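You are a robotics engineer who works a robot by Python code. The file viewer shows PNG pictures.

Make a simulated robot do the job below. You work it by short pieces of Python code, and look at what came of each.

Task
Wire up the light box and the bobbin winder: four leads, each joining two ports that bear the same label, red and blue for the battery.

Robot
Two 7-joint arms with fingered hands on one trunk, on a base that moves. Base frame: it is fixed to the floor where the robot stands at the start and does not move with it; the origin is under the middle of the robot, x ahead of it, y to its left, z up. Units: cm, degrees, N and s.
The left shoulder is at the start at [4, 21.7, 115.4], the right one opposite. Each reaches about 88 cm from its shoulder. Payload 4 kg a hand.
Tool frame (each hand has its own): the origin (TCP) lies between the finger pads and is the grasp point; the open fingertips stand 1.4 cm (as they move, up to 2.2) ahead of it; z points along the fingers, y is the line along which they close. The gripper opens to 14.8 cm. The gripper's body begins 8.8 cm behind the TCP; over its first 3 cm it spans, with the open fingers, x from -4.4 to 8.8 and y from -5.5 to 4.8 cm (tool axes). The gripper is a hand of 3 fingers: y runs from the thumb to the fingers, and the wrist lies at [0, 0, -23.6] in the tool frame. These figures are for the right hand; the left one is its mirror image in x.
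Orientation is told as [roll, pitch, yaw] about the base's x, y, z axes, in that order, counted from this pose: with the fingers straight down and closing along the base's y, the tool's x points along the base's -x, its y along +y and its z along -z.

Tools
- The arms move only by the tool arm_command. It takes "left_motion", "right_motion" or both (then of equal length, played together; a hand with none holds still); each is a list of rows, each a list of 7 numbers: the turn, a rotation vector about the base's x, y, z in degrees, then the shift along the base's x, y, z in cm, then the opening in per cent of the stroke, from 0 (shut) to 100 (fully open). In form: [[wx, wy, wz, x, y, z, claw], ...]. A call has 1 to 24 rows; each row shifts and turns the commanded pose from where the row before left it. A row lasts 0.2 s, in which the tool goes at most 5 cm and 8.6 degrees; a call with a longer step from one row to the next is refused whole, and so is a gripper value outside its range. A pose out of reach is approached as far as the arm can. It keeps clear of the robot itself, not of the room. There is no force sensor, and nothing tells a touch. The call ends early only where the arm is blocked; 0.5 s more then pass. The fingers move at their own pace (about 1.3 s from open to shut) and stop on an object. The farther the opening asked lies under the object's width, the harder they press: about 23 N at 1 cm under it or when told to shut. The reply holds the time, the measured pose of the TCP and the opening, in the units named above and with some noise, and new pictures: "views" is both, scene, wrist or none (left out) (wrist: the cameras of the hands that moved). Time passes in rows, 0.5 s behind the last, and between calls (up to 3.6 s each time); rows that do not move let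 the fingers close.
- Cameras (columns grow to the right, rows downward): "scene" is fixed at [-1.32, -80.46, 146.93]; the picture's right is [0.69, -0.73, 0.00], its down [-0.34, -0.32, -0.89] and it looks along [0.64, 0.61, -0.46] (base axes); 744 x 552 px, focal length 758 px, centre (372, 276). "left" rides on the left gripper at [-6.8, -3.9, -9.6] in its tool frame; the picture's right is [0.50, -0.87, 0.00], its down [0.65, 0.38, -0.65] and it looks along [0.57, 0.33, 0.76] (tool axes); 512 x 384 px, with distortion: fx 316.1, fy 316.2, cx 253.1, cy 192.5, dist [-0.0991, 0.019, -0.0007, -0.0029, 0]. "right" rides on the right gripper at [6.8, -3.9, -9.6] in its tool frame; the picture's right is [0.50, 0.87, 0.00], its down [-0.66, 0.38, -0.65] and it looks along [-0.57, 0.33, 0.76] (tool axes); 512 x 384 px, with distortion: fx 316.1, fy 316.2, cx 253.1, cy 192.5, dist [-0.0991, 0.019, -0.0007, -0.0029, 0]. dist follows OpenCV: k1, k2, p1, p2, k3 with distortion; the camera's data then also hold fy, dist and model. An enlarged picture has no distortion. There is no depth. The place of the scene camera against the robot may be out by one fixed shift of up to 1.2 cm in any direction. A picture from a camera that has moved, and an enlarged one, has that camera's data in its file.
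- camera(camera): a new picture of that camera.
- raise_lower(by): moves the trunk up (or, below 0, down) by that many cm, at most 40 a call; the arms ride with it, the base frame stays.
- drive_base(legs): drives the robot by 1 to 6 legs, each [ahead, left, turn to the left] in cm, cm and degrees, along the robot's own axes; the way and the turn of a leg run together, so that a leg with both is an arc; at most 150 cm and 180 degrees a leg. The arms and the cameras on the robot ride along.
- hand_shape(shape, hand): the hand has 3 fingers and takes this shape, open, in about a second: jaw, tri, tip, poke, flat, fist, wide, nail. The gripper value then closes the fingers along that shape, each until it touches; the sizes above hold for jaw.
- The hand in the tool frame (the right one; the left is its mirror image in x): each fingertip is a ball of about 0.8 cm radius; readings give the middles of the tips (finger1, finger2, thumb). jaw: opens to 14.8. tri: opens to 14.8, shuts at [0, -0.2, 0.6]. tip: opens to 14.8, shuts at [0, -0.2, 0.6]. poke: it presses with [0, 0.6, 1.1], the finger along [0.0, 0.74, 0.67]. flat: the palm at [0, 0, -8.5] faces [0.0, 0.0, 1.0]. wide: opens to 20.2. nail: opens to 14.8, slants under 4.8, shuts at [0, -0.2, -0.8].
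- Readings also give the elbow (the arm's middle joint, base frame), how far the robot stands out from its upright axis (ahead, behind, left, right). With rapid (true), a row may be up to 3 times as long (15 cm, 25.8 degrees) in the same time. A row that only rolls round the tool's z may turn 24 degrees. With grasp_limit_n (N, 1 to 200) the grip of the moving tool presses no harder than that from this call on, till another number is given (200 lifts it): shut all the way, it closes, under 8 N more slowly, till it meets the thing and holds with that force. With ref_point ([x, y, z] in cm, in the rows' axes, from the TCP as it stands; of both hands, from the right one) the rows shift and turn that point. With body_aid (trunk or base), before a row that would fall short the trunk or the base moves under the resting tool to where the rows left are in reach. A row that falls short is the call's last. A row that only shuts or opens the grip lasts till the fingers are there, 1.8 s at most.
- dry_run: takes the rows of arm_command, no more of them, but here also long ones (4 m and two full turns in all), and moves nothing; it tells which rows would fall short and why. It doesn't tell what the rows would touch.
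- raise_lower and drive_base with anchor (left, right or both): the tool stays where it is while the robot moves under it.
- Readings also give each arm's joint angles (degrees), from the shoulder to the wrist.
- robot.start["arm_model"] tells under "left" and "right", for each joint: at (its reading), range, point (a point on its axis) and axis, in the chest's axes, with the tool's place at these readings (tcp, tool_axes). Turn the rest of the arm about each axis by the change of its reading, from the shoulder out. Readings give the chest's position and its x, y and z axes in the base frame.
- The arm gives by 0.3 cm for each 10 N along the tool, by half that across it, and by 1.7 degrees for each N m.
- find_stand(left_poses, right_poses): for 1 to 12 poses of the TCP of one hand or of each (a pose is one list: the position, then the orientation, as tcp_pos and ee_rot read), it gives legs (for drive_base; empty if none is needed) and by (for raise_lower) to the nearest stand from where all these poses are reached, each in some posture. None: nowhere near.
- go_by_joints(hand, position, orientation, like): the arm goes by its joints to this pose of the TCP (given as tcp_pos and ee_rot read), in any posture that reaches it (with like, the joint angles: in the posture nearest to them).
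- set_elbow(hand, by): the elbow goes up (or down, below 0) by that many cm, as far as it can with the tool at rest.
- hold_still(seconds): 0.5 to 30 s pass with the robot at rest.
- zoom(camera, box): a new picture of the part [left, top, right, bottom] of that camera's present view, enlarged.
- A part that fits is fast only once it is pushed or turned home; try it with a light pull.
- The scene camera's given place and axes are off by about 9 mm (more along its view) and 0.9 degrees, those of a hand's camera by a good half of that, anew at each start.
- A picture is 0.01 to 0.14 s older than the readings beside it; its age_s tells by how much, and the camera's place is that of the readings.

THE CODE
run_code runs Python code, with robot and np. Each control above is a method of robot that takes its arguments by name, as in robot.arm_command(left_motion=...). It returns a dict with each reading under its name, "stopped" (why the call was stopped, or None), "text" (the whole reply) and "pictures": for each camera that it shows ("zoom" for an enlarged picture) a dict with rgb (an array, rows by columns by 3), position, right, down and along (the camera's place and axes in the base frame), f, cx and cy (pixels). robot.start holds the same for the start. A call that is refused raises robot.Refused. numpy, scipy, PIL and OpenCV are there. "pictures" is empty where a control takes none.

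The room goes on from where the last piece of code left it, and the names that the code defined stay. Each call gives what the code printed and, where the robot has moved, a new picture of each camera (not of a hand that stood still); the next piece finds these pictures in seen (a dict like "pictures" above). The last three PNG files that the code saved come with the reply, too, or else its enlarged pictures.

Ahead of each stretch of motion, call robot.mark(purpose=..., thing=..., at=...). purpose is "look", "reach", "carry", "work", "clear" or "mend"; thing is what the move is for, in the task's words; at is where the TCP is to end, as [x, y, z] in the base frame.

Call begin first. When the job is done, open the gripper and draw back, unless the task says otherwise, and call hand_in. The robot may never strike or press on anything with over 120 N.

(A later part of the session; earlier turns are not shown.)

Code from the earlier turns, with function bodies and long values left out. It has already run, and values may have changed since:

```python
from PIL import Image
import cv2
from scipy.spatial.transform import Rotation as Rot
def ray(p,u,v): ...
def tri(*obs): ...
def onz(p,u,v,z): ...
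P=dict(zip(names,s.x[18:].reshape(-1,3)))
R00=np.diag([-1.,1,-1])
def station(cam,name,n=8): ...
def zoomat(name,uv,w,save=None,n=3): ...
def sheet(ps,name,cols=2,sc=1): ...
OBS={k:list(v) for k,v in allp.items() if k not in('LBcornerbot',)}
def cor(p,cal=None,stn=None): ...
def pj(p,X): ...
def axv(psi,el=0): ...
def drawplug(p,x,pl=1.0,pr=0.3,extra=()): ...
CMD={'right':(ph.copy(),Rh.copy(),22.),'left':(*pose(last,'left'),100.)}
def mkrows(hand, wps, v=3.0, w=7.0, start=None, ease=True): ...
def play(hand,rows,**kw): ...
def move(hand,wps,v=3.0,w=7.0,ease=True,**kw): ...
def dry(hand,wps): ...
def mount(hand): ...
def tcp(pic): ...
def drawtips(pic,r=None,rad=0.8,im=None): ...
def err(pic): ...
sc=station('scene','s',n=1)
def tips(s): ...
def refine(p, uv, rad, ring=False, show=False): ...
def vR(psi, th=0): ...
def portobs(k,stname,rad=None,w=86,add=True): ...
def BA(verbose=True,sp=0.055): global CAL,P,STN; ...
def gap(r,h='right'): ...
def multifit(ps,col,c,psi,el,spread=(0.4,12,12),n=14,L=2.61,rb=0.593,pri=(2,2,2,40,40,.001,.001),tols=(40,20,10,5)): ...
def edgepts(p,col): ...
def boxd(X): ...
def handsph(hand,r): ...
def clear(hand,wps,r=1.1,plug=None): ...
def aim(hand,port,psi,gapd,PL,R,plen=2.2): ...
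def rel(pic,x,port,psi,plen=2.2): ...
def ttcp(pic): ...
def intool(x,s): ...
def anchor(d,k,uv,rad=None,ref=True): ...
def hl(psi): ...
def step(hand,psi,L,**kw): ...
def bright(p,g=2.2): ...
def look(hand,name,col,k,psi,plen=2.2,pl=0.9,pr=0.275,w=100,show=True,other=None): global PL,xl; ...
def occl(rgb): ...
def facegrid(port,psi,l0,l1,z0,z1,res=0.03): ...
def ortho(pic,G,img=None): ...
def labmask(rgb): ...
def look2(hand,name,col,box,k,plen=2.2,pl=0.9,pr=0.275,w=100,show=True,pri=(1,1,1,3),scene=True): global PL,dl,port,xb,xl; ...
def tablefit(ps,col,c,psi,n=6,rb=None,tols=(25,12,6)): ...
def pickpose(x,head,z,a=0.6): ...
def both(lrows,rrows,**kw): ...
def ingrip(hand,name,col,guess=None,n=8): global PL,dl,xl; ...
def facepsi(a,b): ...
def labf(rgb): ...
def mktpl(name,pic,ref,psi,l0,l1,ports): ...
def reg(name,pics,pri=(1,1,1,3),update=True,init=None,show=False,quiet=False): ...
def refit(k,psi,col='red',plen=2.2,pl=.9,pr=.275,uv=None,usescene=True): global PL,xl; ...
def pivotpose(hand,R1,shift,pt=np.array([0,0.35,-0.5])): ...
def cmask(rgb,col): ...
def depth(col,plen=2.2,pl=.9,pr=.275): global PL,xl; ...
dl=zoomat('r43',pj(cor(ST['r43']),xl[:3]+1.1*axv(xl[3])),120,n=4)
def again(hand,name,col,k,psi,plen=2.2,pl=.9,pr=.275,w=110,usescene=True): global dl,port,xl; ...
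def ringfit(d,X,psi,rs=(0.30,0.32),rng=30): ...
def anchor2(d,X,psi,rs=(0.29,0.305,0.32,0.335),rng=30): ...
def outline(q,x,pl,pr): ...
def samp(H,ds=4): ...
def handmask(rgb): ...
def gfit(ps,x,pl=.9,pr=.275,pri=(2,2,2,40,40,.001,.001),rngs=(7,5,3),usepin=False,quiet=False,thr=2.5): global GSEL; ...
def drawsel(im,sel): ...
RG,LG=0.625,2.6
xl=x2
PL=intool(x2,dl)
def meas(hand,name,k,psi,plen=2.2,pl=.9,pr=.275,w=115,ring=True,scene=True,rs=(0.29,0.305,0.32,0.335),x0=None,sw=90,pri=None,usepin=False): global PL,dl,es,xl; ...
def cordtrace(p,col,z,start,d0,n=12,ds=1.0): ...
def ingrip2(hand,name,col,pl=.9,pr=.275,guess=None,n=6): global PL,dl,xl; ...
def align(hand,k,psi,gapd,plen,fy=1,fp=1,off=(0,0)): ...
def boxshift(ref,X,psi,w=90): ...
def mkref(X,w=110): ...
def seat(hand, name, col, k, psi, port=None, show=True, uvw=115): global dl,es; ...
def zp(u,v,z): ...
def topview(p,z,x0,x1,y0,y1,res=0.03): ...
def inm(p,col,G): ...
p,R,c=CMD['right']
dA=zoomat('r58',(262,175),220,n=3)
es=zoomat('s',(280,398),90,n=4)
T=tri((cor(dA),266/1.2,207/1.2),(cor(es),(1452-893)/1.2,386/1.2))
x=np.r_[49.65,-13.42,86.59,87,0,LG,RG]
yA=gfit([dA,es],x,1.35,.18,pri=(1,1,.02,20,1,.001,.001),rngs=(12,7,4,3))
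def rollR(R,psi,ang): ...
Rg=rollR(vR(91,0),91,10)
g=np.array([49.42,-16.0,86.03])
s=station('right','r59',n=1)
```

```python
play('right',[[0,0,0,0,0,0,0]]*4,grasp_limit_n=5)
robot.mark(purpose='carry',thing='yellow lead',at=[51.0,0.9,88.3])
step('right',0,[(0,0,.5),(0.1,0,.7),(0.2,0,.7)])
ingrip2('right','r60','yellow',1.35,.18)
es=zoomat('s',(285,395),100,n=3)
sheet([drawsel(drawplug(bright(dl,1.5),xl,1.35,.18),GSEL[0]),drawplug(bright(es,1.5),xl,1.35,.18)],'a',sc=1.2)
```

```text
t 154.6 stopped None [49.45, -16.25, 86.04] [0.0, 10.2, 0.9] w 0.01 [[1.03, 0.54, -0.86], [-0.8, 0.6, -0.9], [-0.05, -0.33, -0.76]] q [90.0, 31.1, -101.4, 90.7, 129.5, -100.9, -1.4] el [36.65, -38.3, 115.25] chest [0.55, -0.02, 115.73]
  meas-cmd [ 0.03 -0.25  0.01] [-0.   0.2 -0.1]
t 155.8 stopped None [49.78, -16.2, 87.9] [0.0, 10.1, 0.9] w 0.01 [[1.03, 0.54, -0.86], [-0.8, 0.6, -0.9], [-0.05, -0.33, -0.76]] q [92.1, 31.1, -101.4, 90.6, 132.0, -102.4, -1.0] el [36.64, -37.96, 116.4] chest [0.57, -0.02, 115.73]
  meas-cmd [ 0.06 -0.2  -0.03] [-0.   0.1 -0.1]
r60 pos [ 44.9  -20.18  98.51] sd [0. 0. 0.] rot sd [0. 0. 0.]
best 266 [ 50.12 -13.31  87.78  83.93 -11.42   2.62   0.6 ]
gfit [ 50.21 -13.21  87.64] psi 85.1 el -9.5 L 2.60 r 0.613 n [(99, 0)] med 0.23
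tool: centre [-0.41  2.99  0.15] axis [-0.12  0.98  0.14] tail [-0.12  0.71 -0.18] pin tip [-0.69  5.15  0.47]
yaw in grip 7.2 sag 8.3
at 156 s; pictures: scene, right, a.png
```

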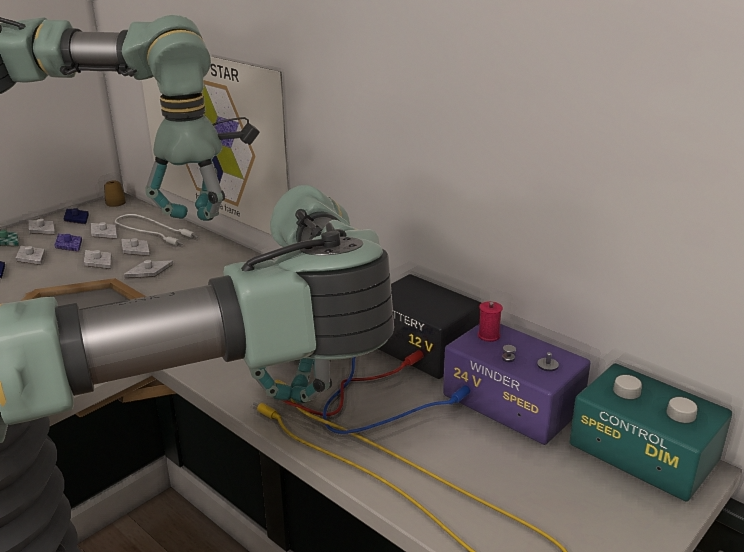

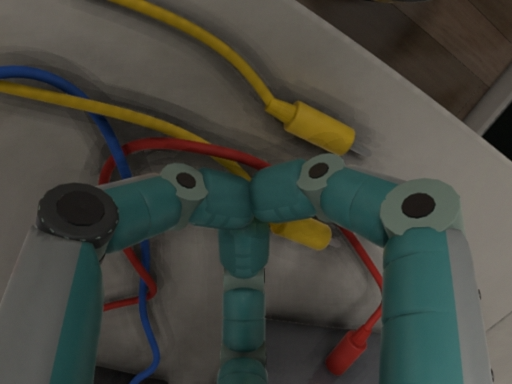

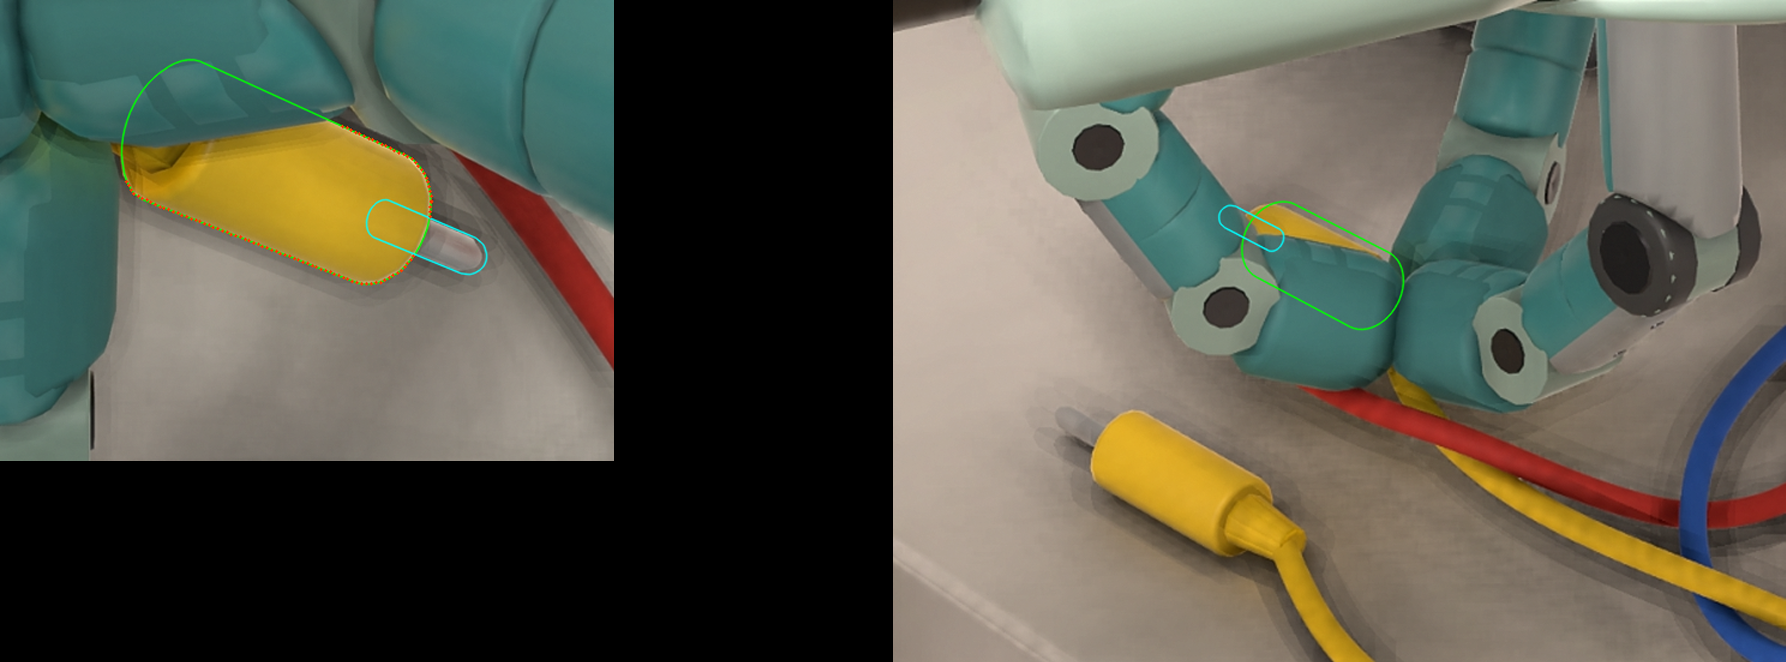

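```python
psiL=11.6
P['LB_12']=np.array([56.78,-6.2,88.97]);P['LB_DIM']=P['LB_12']+7.97*hl(psiL)[1]+[0,0,0.02]
R1=vR(psiL+7,9);tgt=aim('right',P['LB_DIM'],psiL,1.2,PL,R1,plen=2.65);print(P['LB_DIM'],tgt)
wps=[(np.array([49.3,-14.0,90.3]),rollR(vR(88,2),88,6),0),(np.array([48.3,-7.0,91.2]),vR(68,5),0),(np.array([47.7,-1.5,90.0]),vR(35,8),0),(tgt,R1,0)]
clear('right',wps,r=0.9,plug=(PL[0]+0.45*PL[1],PL[1]))
rr=mkrows('right',wps,v=1.5,w=5)
lw=[(np.array([61.5,4.5,98.5]),R00,15),(np.array([62.3,2.8,94.6]),R00,15)]
lr=mkrows('left',lw,v=1.2,w=5)+[[0,0,0,0,0,z_,15] for z_ in(-.6,-.5,-.4,-.25)]
print(len(rr),len(lr));dry('left',lw+[(np.array([62.3,2.8,92.8]),R00,15)])
robot.mark(purpose='carry',thing='yellow lead',at=list(map(float,tgt)))
both(lr,rr)
s=station('right','r61',n=2);p,R=tcp(s);c=p+R@PL[0]
dl=zoomat('r61',pj(cor(s),c+1.3*(R@PL[1])),135,n=4);es=zoomat('s',pj(cor(sc),P['LB_DIM']-2*axv(psiL)),90,n=5)
a=R@PL[1];x=np.r_[c,np.degrees(np.arctan2(a[1],a[0])),np.degrees(np.arcsin(a[2])),LG,RG]
sheet([drawplug(bright(dl,1.5),x,1.35,.18,[P['LB_DIM']]),drawplug(bright(es,1.5),x,1.35,.18,[P['LB_DIM']])],'a',sc=1.2)
```

```text
[55.18  1.61 88.99] [48.45  0.28 88.64]
{'LB': (1.15, 25, 1.0)}
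20 19
every row is in reach
left fingertips at the last pose, as now bent (base frame): [[64.0, 3.7, 93.5], [60.6, 3.7, 93.5], [62.3, 0.8, 93.5]]
t 160.4 stopped None [62.29, 2.68, 93.46] [-0.3, -0.3, 0.1] w 2.39 [[-1.34, 0.8, -1.09], [1.46, 0.75, -1.04], [-0.01, -1.79, -0.98]] q [96.7, 3.1, -103.4, 50.6, -107.8, 100.8, -75.0] el [40.57, 20.74, 119.84] chest [0.47, -0.09, 115.79]
t 160.4 stopped None [48.54, 0.12, 88.64] [9.1, -0.1, -71.3] w 0.01 [[1.03, 0.54, -0.86], [-0.8, 0.6, -0.9], [-0.05, -0.33, -0.76]] q [101.6, 12.3, -112.3, 102.0, 109.8, -77.3, 92.9] el [39.88, -26.54, 122.13] chest [0.47, -0.09, 115.79]
r61 pos [41.15  4.72 97.54] sd [0. 0. 0.] rot sd [0. 0. 0.]
at 160 s; pictures: scene, right, left, a.png
```

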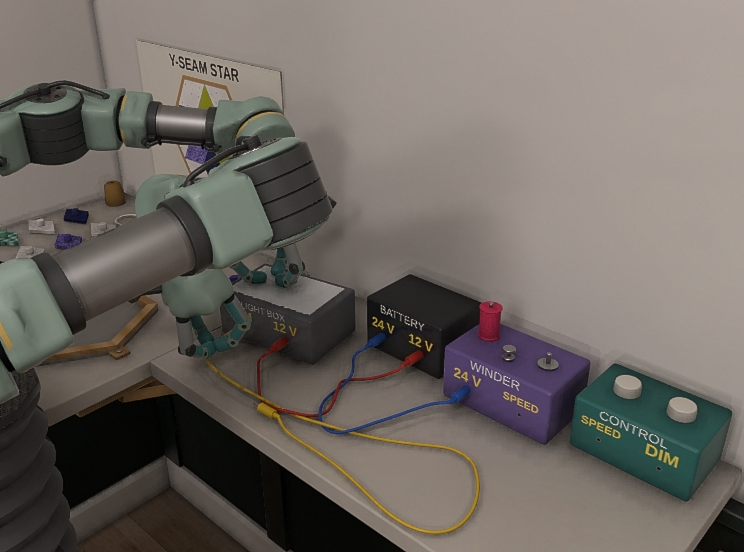

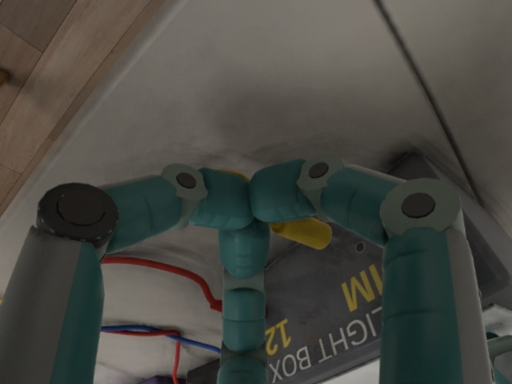

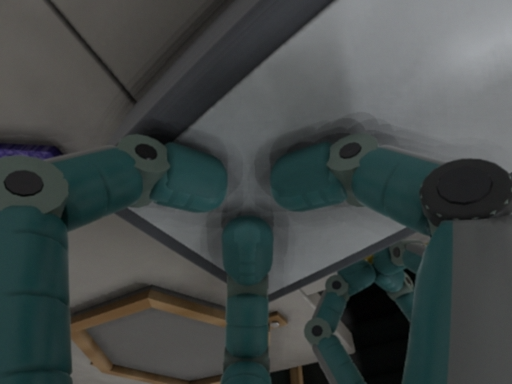

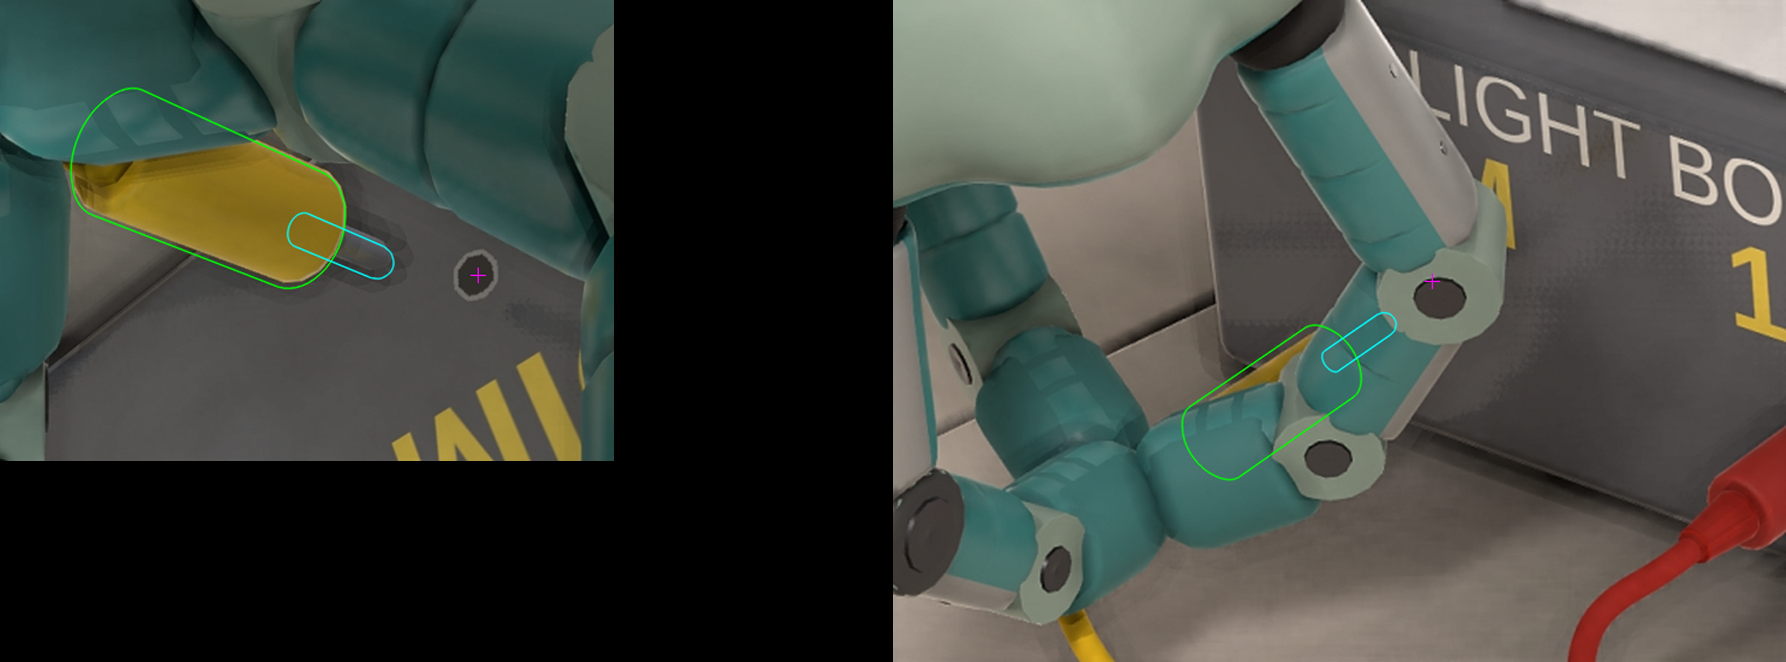

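```python
old=[(o[0],o[1],o[2]) for o in OBS['LB_DIM'] if o[0]['cam']=='scene'];print(len(old),[o[0]['rgb'].shape for o in old],[o[0]['f'] for o in old],[o[1:] for o in old])
old12=[(o[0],o[1],o[2]) for o in OBS['LB_12'] if o[0]['cam']=='scene'];print([o[1:] for o in old12])
cur=zoomat('s',pj(cor(sc),(P['LB_DIM']+P['LB_12'])/2+[0,0,1.5]),124,n=6)
sheet([bright(old[0][0],1.4),bright(cur,1.4)],'a')
```

```text
1 [(552, 744, 3)] [2790.6] [(152.5, 278)]
[(302.5, 337)]
at 160 s; pictures: a.png
```

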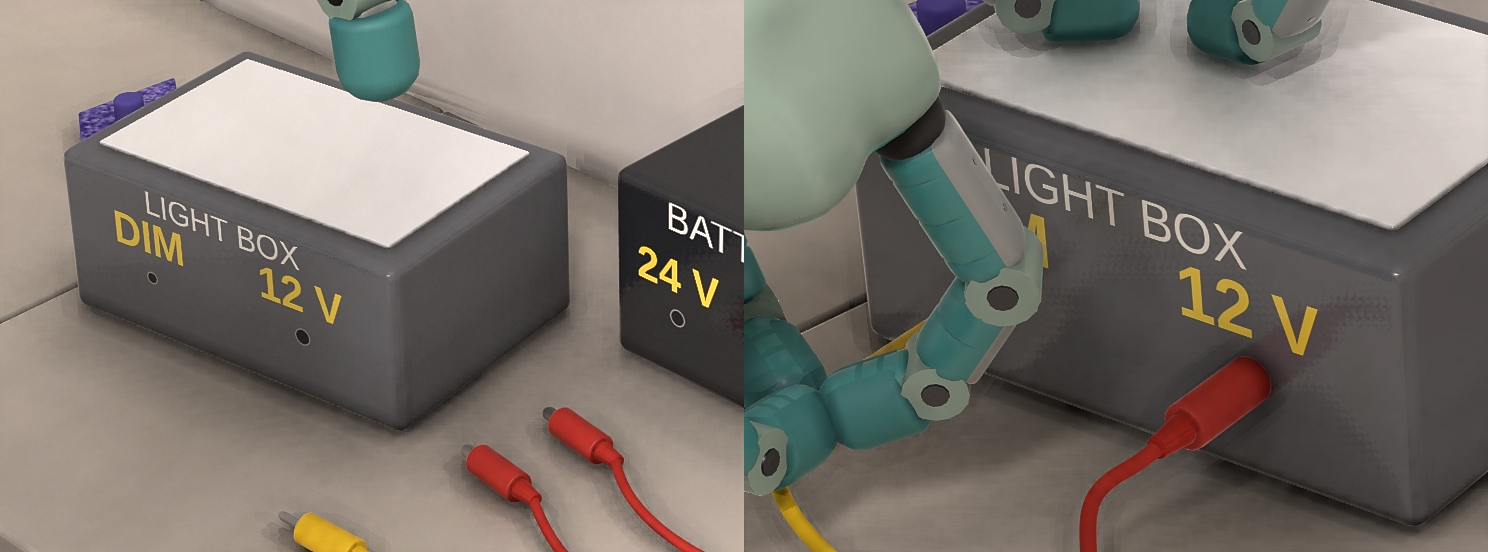

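```python
def facereg(refp,X0,psi0,cur,l0,l1,z0,z1,init=(0,0,0),mask=None,res=0.04,pri=(2,2,4)):
    G=facegrid(X0,psi0,l0,l1,z0,z1,res);A=ortho(refp,G).astype(np.float32).mean(2);q=cor(cur);B=cur['rgb'].astype(np.float32).mean(2)
    M=np.ones(B.shape,np.float32) if mask is None else mask.astype(np.float32)
    def T(x,X): return (X-X0)@Rot.from_euler('z',x[2],degrees=True).as_matrix().T+X0+[x[0],x[1],0]
    def warp(x,img):
        uv=pj(q,T(x,G.reshape(-1,3))).reshape(*G.shape[:2],2).astype(np.float32);return cv2.remap(img,uv[...,0],uv[...,1],cv2.INTER_LINEAR)
    x=np.array(init,float);x0=x.copy()
    hp=lambda I,s:cv2.GaussianBlur(I,(0,0),s)-cv2.GaussianBlur(I,(0,0),4*s)
    for sg in(5,3,1.5):
        V=cv2.erode((warp(x,M)>.99).astype(np.uint8),np.ones((int(5*sg),)*2,np.uint8))>0;a=hp(A,sg)[V];a=a/a.std()
        def f(x):
            b=hp(warp(x,B),sg)[V];return np.r_[(b/b.std()-a)/np.sqrt(len(a))*10,(x-x0)/np.array(pri)*.3]
        for it in range(10):
            r=f(x);J=np.array([(f(x+e)-f(x-e))/(2*e.max()) for e in np.diag([.02,.02,.2])]).T;x=x-np.linalg.lstsq(J,r,rcond=None)[0]
    print('facereg',x,'res %.2f'%np.linalg.norm(f(x)),'sd',np.sqrt(np.diag(np.linalg.inv(J.T@J)))*0.2);return lambda X:T(x,np.array(X)),x
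Pold={k:tri(*[(cor(p),u,v) for p,u,v in OBS[k]])[0] for k in('LB_12','LB_DIM')};print(Pold)
for k,o in(('LB_12',old12),('LB_DIM',old)):
    oo,dr=ray(cor(o[0][0]),*o[0][1:]);Pold[k]=oo+dr*((Pold[k]-oo)@dr)
d=Pold['LB_DIM']-Pold['LB_12'];psi0=np.degrees(np.arctan2(d[1],d[0]))-90;print(Pold,psi0)
mk=np.ones(cur['rgb'].shape[:2],np.uint8);cv2.fillPoly(mk,[np.int32([(0,0),(200,0),(205,105),(280,225),(298,285),(230,410),(0,552)])],0);cv2.fillPoly(mk,[np.int32([(400,410),(500,350),(535,370),(530,400),(440,470)])],0)
Tf,xx=facereg(old[0][0],Pold['LB_12'],psi0,cur,-3,9,0.8,4.1,init=(*(P['LB_12']-Pold['LB_12'])[:2],psiL-psi0),mask=mk)
Pn={k:Tf(v) for k,v in Pold.items()};print(Pn,psi0+xx[2])
b=ringfit(dl,P['LB_DIM'],psiL,rs=(.19,.21,.23,.25,.27));print(b)
oo,dr=ray(cor(dl),*b[2]);X=Pn['LB_DIM'];print('miss',(X-oo)-dr*((X-oo)@dr))
```

```text
{'LB_12': array([56.06, -6.03, 88.95]), 'LB_DIM': array([54.8 ,  1.85, 88.97])}
{'LB_12': array([56.06, -6.03, 88.94]), 'LB_DIM': array([54.8 ,  1.84, 88.96])} 9.12381815689254
facereg [ 0.69 -0.18  2.73] res 1.81 sd [0.   0.   0.04]
{'LB_12': array([56.75, -6.21, 88.94]), 'LB_DIM': array([55.12,  1.6 , 88.96])} 11.855201052591195
(np.float32(19.989775), 0.27, array([395.69, 228.73]))
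miss [-0.02  0.   -0.04]
at 160 s; pictures: none, as the robot has not moved
```

```python
P.update(Pn);psiL=11.86
RS=(.24,.255,.27,.285)
e=meas('right','r61','LB_DIM',psiL,plen=2.65,pl=1.35,pr=.18,w=135,rs=RS)
```

```text
r61 pos [41.15  4.72 97.54] sd [0. 0. 0.] rot sd [0. 0. 0.]
ring score 20.0 r 0.270 [415.46 236.89] shift [-0.02  0.   -0.04]
gfit [51.58  0.48 88.84] psi 12.1 el 0.5 L 2.60 r 0.625 n [(77, 0)] med 0.23
tip rel port: ahead -1.04 left -0.35 up -0.10 | yaw 0.2 pitch 0.5
gfit [51.46  0.54 88.93] psi 11.3 el -0.3 L 2.60 r 0.619 n [(78, 0), (19, 0)] med 0.22
tip rel port: ahead -1.14 left -0.31 up -0.04 | yaw -0.6 pitch -0.3
tool: centre [-0.44  3.05  0.23] axis [-0.13  0.98  0.16] tail [-0.14  0.77 -0.15] pin tip [-0.72  5.21  0.59]
tcp-cmd [-0.02 -0.31  0.03]
at 160 s; pictures: a.png
```

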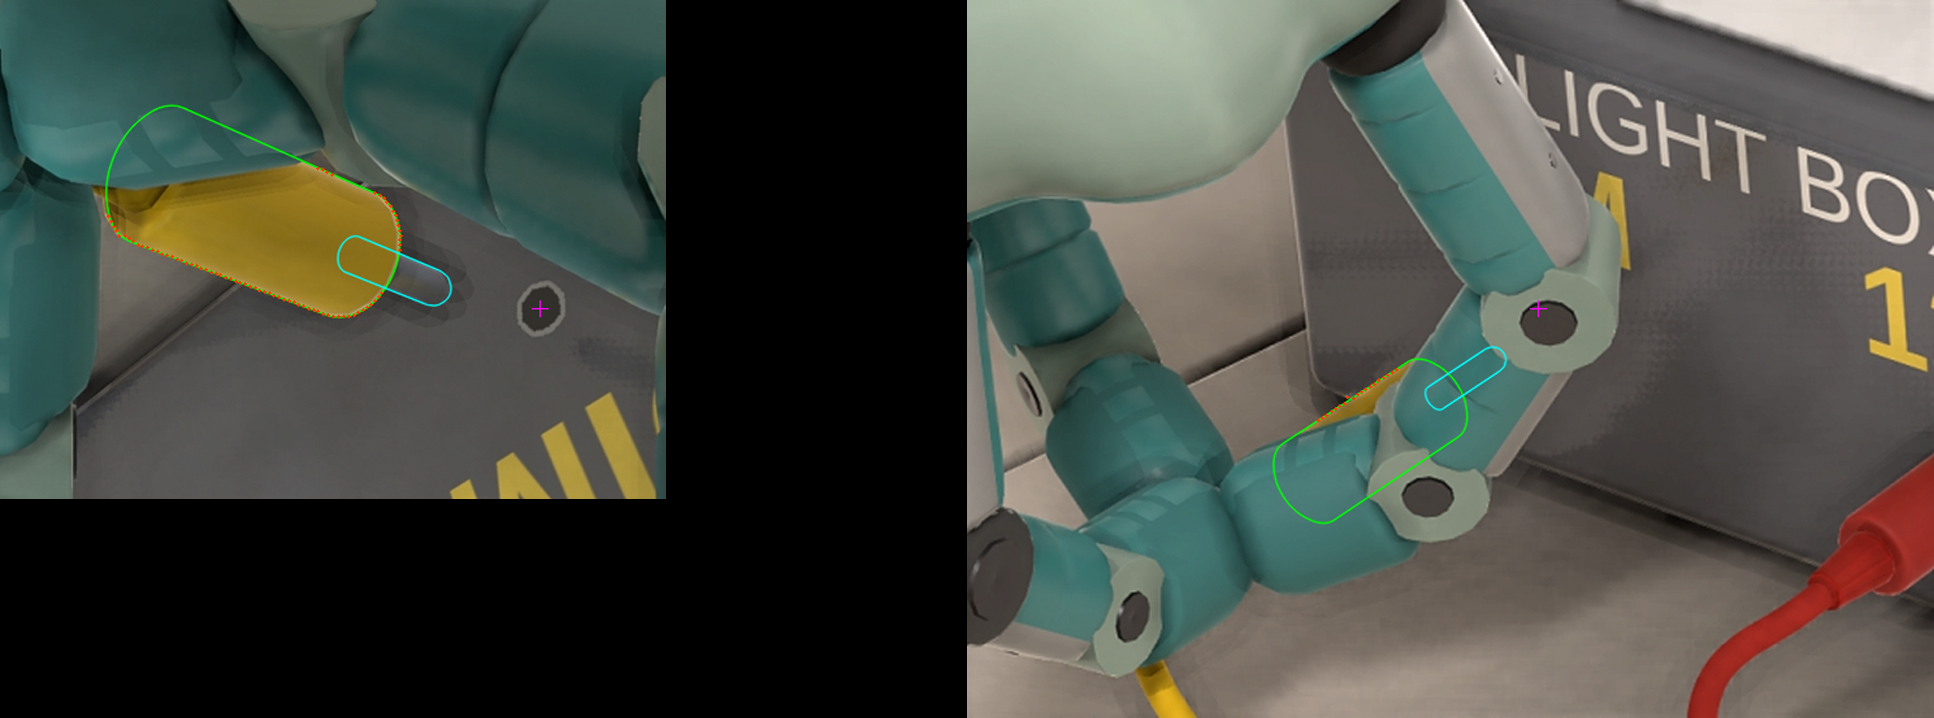

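```python
w1=align('right','LB_DIM',psiL,0.22,2.65,0.3,0.3);print(w1[0]-CMD['right'][0])
robot.mark(purpose='work',thing='yellow lead',at=[51.6,1.1,88.7])
move('right',[w1],v=0.4,w=1.5,ease=False)
e=meas('right','r62','LB_DIM',psiL,plen=2.65,pl=1.35,pr=.18,w=115,rs=(.26,.27))
```

```text
[0.84 0.48 0.03]
t 161.7 stopped None [49.35, 0.65, 88.68] [9.1, -0.1, -71.3] w 0.01 [[1.03, 0.54, -0.86], [-0.8, 0.6, -0.9], [-0.05, -0.33, -0.76]] q [101.2, 11.5, -112.0, 99.6, 110.6, -77.6, 91.4] el [39.76, -26.06, 121.97] chest [0.48, -0.1, 115.79]
  meas-cmd [ 0.06 -0.11  0.01] [-0.08 -0.03 -0.07]
r62 pos [41.84  5.3  97.55] sd [0. 0. 0.] rot sd [0. 0. 0.]
ring score 19.0 r 0.260 [366.95 240.03] shift [ 0.01 -0.05  0.04]
gfit [52.12  1.08 89.05] psi 11.8 el -0.0 L 2.60 r 0.615 n [(90, 0)] med 0.23
tip rel port: ahead -0.39 left 0.11 up 0.08 | yaw -0.0 pitch -0.0
gfit [52.24  1.03 88.96] psi 11.2 el -0.7 L 2.65 r 0.621 n [(89, 0), (17, 0)] med 0.23
tip rel port: ahead -0.29 left 0.01 up -0.04 | yaw -0.6 pitch -0.7
tool: centre [-0.49  3.08  0.3 ] axis [-0.13  0.98  0.17] tail [-0.18  0.8  -0.09] pin tip [-0.77  5.23  0.68]
tcp-cmd [-0.14 -0.26  0.09]
at 162 s; pictures: scene, right, left, a.png
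```

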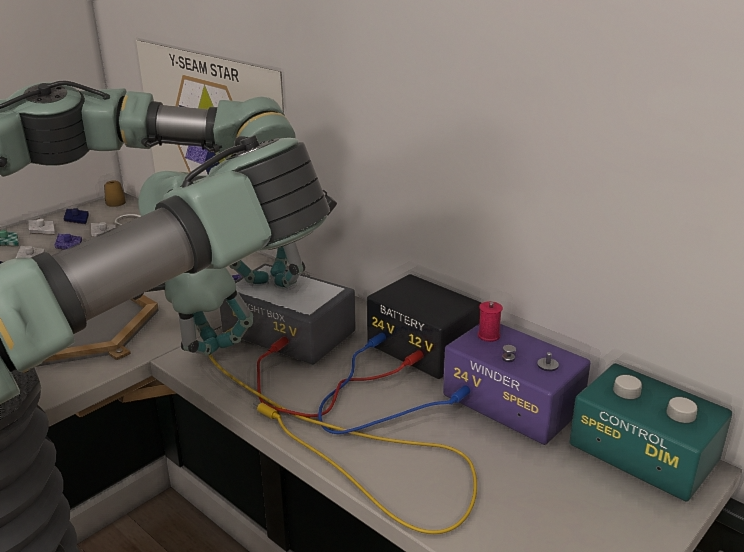

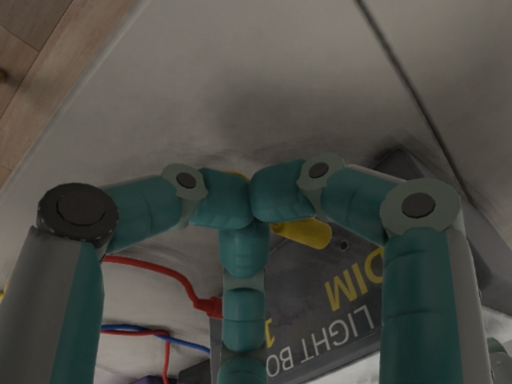

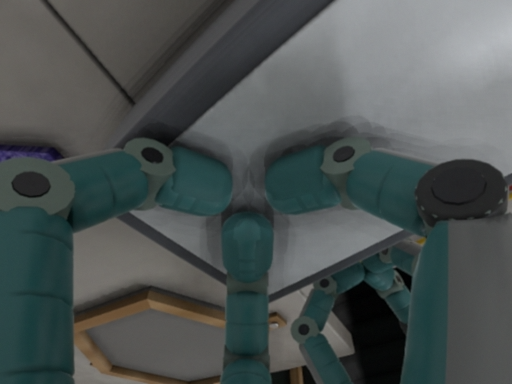

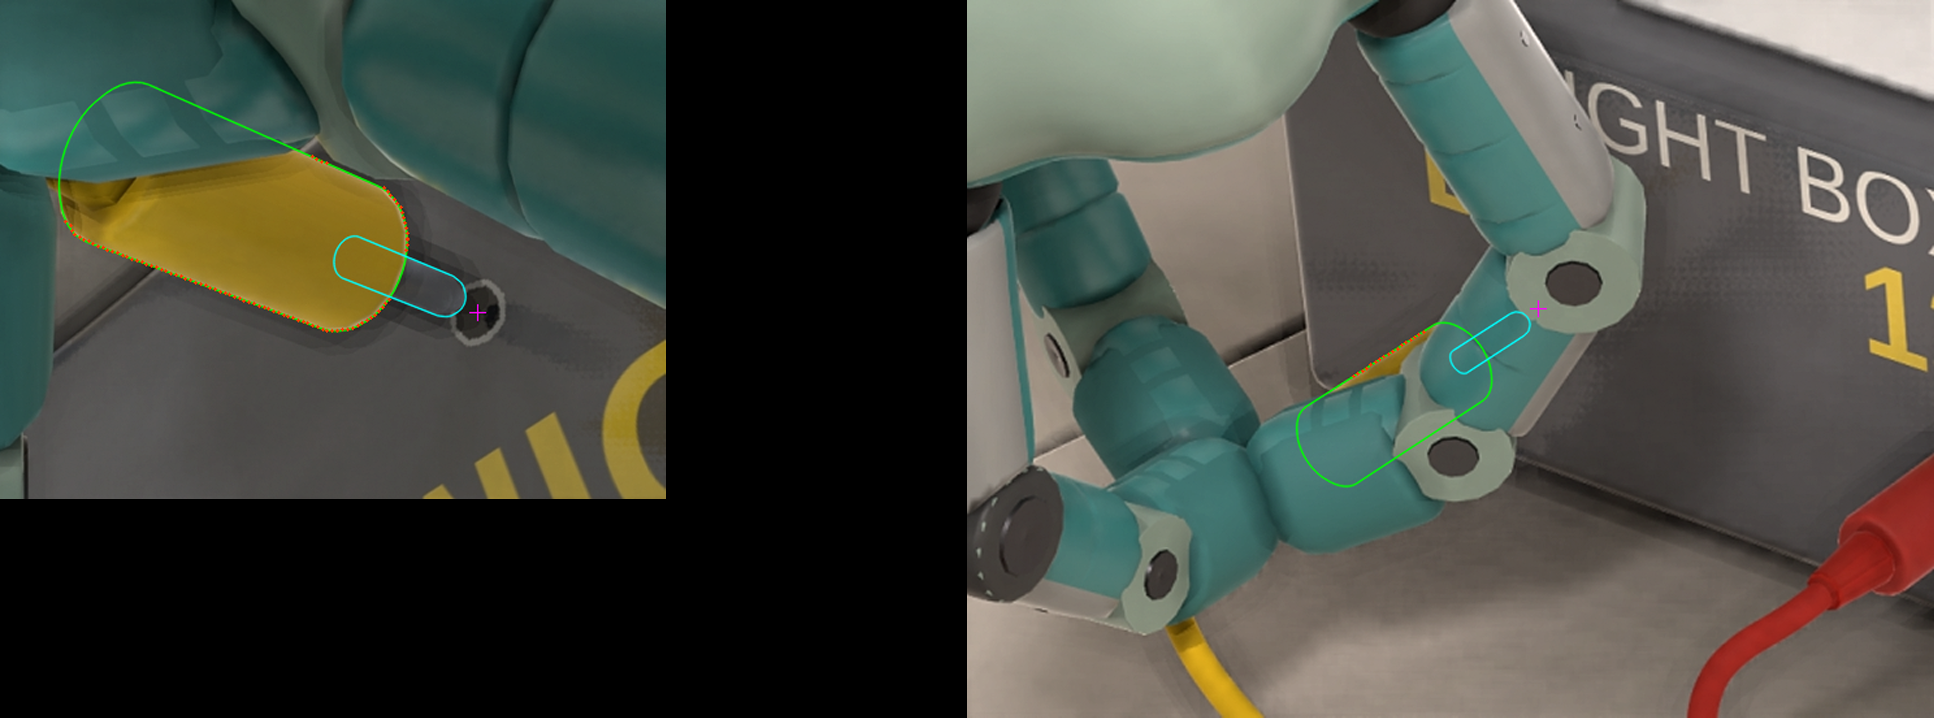

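```python
step('right',psiL,[(0.15,0,0.03),(0.2,0,0),(0.25,0,0),(0.3,0,0),(0.3,0,0)])
e=meas('right','r63','LB_DIM',psiL,plen=2.65,pl=1.35,pr=.18,w=115,ring=False,pri=(2,2,2,5,5,.001,.001))
```

```text
t 163.4 stopped None [50.4, 0.78, 88.84] [9.1, -0.1, -71.3] w 0.01 [[0.95, 0.44, -0.8], [-0.88, 0.49, -0.88], [0.03, -0.37, -0.78]] q [100.7, 10.9, -111.6, 96.6, 111.6, -78.0, 88.9] el [39.99, -25.66, 121.25] chest [0.45, -0.11, 115.79]
  meas-cmd [-0.06 -0.22  0.14] [-0.08 -0.03 -0.07]
r63 pos [43.12  5.41 97.48] sd [0. 0. 0.] rot sd [0. 0. 0.]
gfit [53.36  1.19 88.91] psi 11.3 el -0.6 L 2.60 r 0.625 n [(91, 0)] med 0.23
tip rel port: ahead 0.85 left -0.06 up -0.08 | yaw -0.6 pitch -0.6
gfit [53.18  1.27 89.05] psi 10.6 el -1.2 L 2.60 r 0.615 n [(92, 0), (25, 0)] med 0.05
tip rel port: ahead 0.69 left 0.02 up 0.03 | yaw -1.2 pitch -1.2
tool: centre [-0.3   2.83  0.07] axis [-0.14  0.97  0.18] tail [ 0.03  0.56 -0.35] pin tip [-0.61  4.97  0.46]
tcp-cmd [-0.04 -0.35 -0.04]
at 163 s; pictures: scene, right, a.png
```

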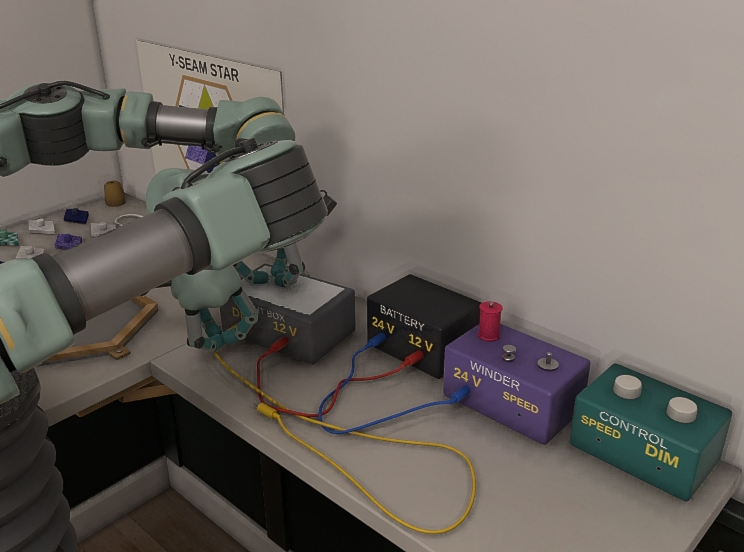

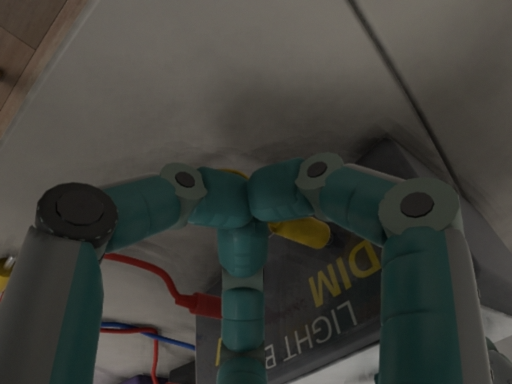

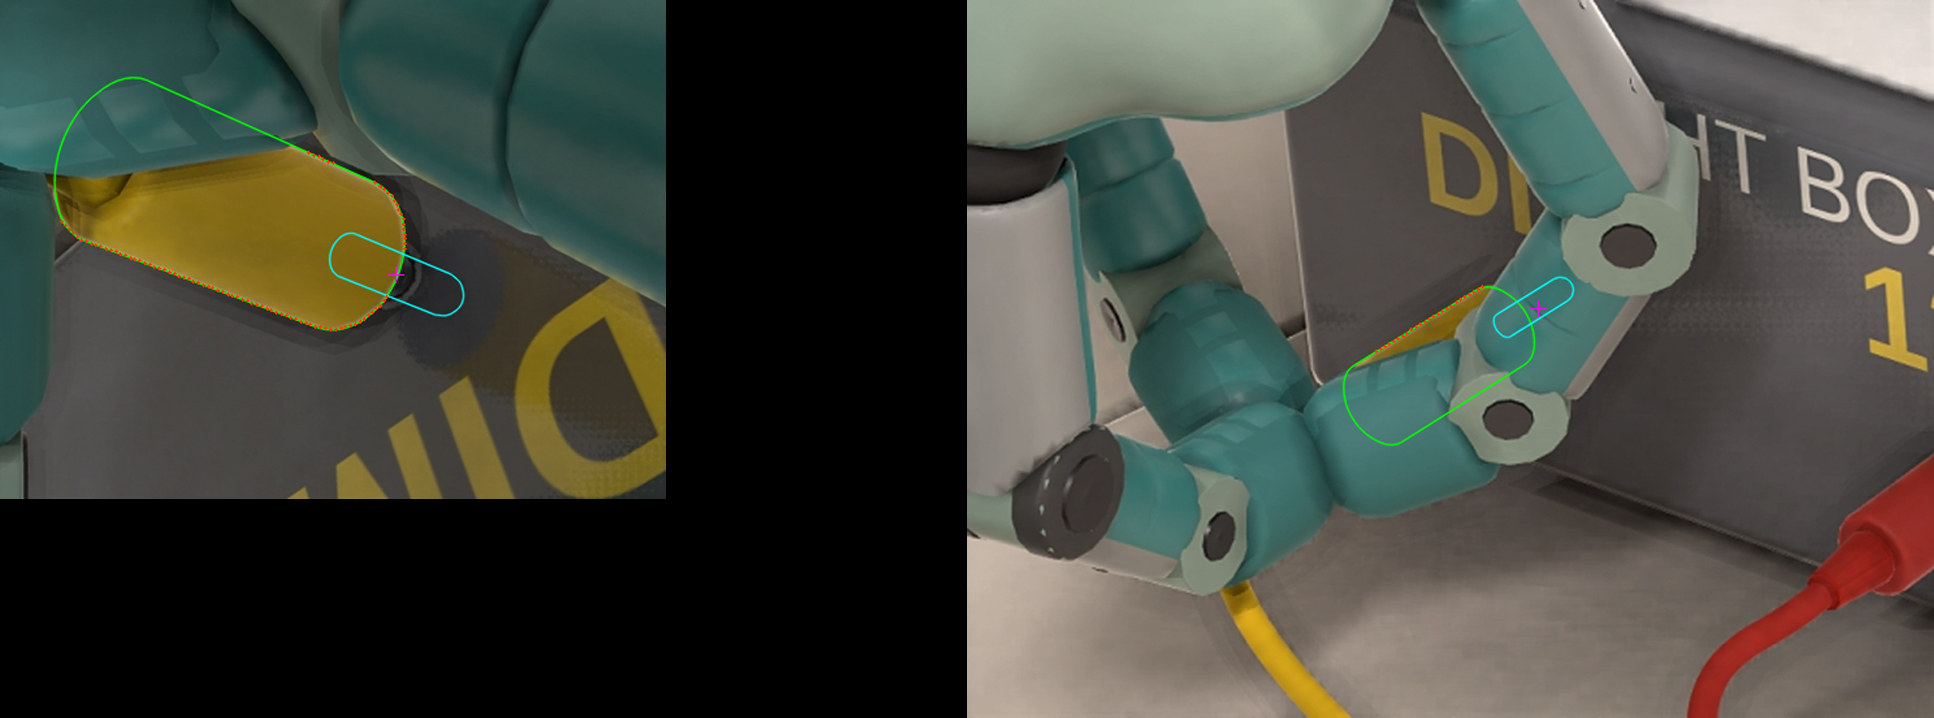

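```python
h,l,u=hl(psiL)
w1=pivotpose('right',vR(psiL+6.3,11.5),1.3*h-0.03*u,pt=np.array([-0.05,0.45,-0.3]))
S=handsph('right',1.0);print({k:round(float((d-S[:,3]).min()),2) for k,d in boxd(w1[0]-0.3*h+S[:,:3]@w1[1].T).items()})
move('right',[w1],v=0.24,w=1.2,ease=False)
seat('right','r64','yellow','LB_DIM',psiL)
```

```text
{'LB': 0.36, 'B': 14.7, 'W': 26.73, 'C': 44.57, 'wall': 21.59, 'spool': 30.61}
t 165.1 stopped None [51.42, 1.09, 88.5] [11.2, 0.2, -71.5] w 0.01 [[0.87, 0.43, -0.79], [-0.88, 0.3, -0.89], [-0.04, -0.5, -0.73]] q [100.0, 11.0, -111.4, 95.9, 108.8, -76.8, 88.9] el [40.23, -25.97, 120.7] chest [0.38, -0.07, 115.74]
  meas-cmd [-0.33 -0.19 -0.16] [0.1  0.35 0.34]
scene gap -0.12 score 5
r64 pos [43.95  5.62 97.22] sd [0. 0. 0.] rot sd [0. 0. 0.]
at 165 s; pictures: scene, right, a.png
```

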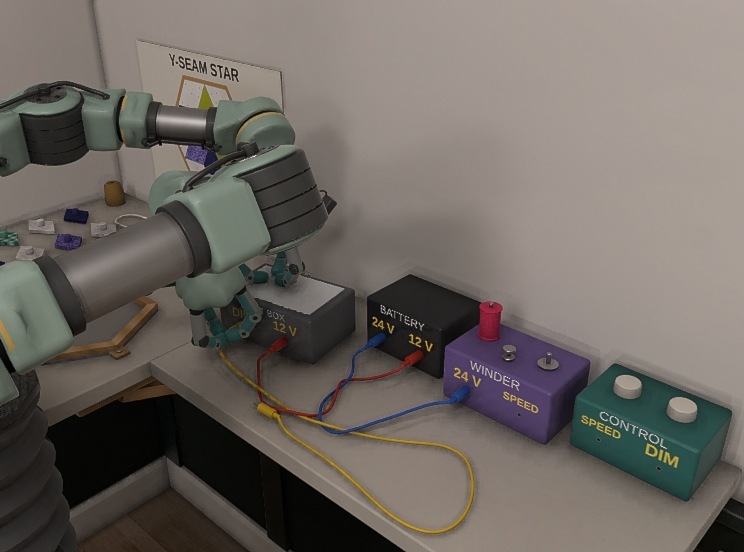

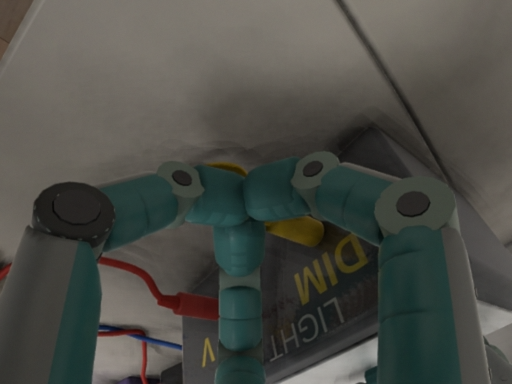

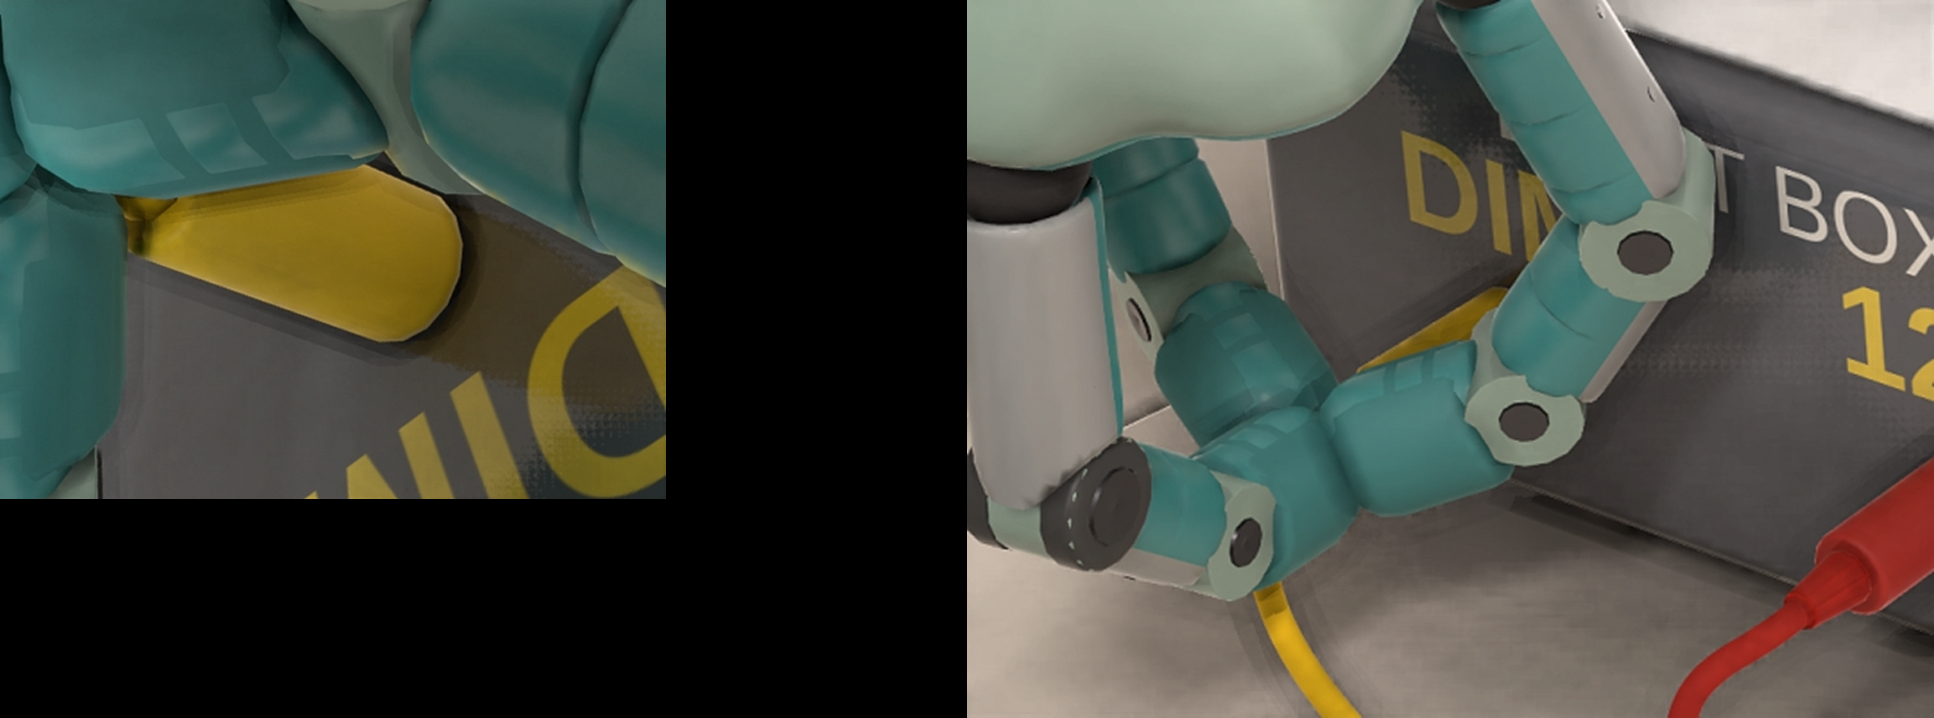

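```python
def flushcheck(k,psi,w=62*1.5,hand=True):
    x=np.r_[P[k]-1.3*axv(psi),psi,0,LG,RG];es=zoomat('s',pj(cor(sc),P[k]-1.2*axv(psi)),124,n=8)
    x1=gfit([es,dl] if hand else [es],x,pri=(.5,.5,.3,1,1,.001,.001),rngs=(6,4,3));rel(es,x1,P[k],psi,1.3)
    uv=np.int32(pj(cor(es),x[:3]));im=drawplug(bright(es,1.6),x,.01,.005)[uv[1]-100:uv[1]+100,uv[0]-130:uv[0]+130];raw=bright(es,1.6)['rgb'][uv[1]-100:uv[1]+100,uv[0]-130:uv[0]+130]
    sheet([im,raw],'a',sc=3)
flushcheck('LB_DIM',psiL)
```

```text
gfit [53.84  1.44 89.03] psi 9.8 el -0.4 L 2.60 r 0.625 n [(19, 0), (45, 0)] med 0.31
tip rel port: ahead 0.01 left 0.06 up 0.06 | yaw -2.1 pitch -0.4
at 165 s; pictures: a.png
```

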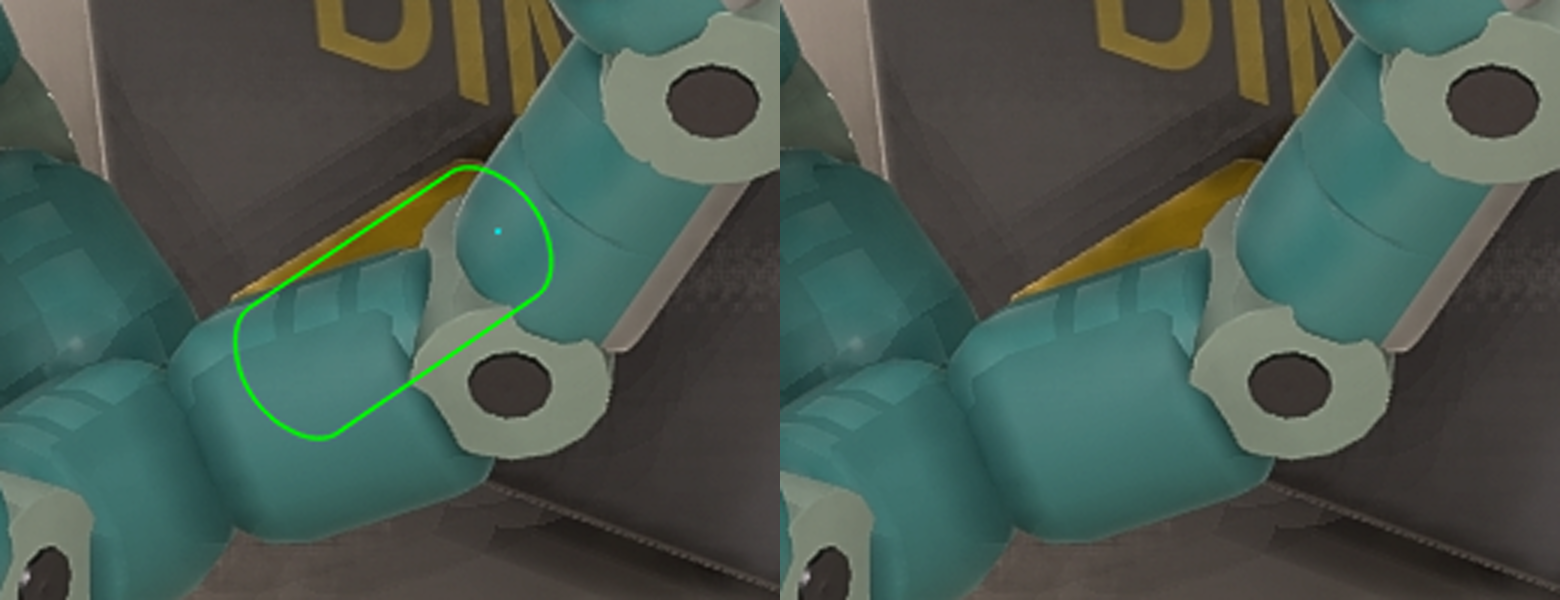

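```python
step('right',psiL,[(-0.3,0,0),(-0.3,0,0),(-0.2,0,0)])
seat('right','r65','yellow','LB_DIM',psiL);Image.open('a.png').save('b.png')
flushcheck('LB_DIM',psiL)
```

```text
t 166.2 stopped None [51.15, 0.94, 88.56] [11.5, 0.1, -71.6] w 0.01 [[0.86, 0.49, -0.81], [-0.78, 0.39, -0.94], [0.0, -0.34, -0.67]] q [100.4, 11.3, -111.6, 97.5, 108.1, -76.6, 90.4] el [39.97, -26.05, 121.17] chest [0.45, -0.15, 115.73]
  meas-cmd [ 0.18 -0.18 -0.1 ] [0.09 0.03 0.24]
scene gap 0.66 score 3
r65 pos [43.47  5.58 97.18] sd [0. 0. 0.] rot sd [0. 0. 0.]
gfit [53.68  1.41 89.04] psi 10.2 el -1.0 L 2.60 r 0.625 n [(13, 0), (30, 0)] med 0.19
tip rel port: ahead -0.14 left 0.08 up 0.05 | yaw -1.7 pitch -1.0
at 166 s; pictures: scene, right, b.png, a.png
```

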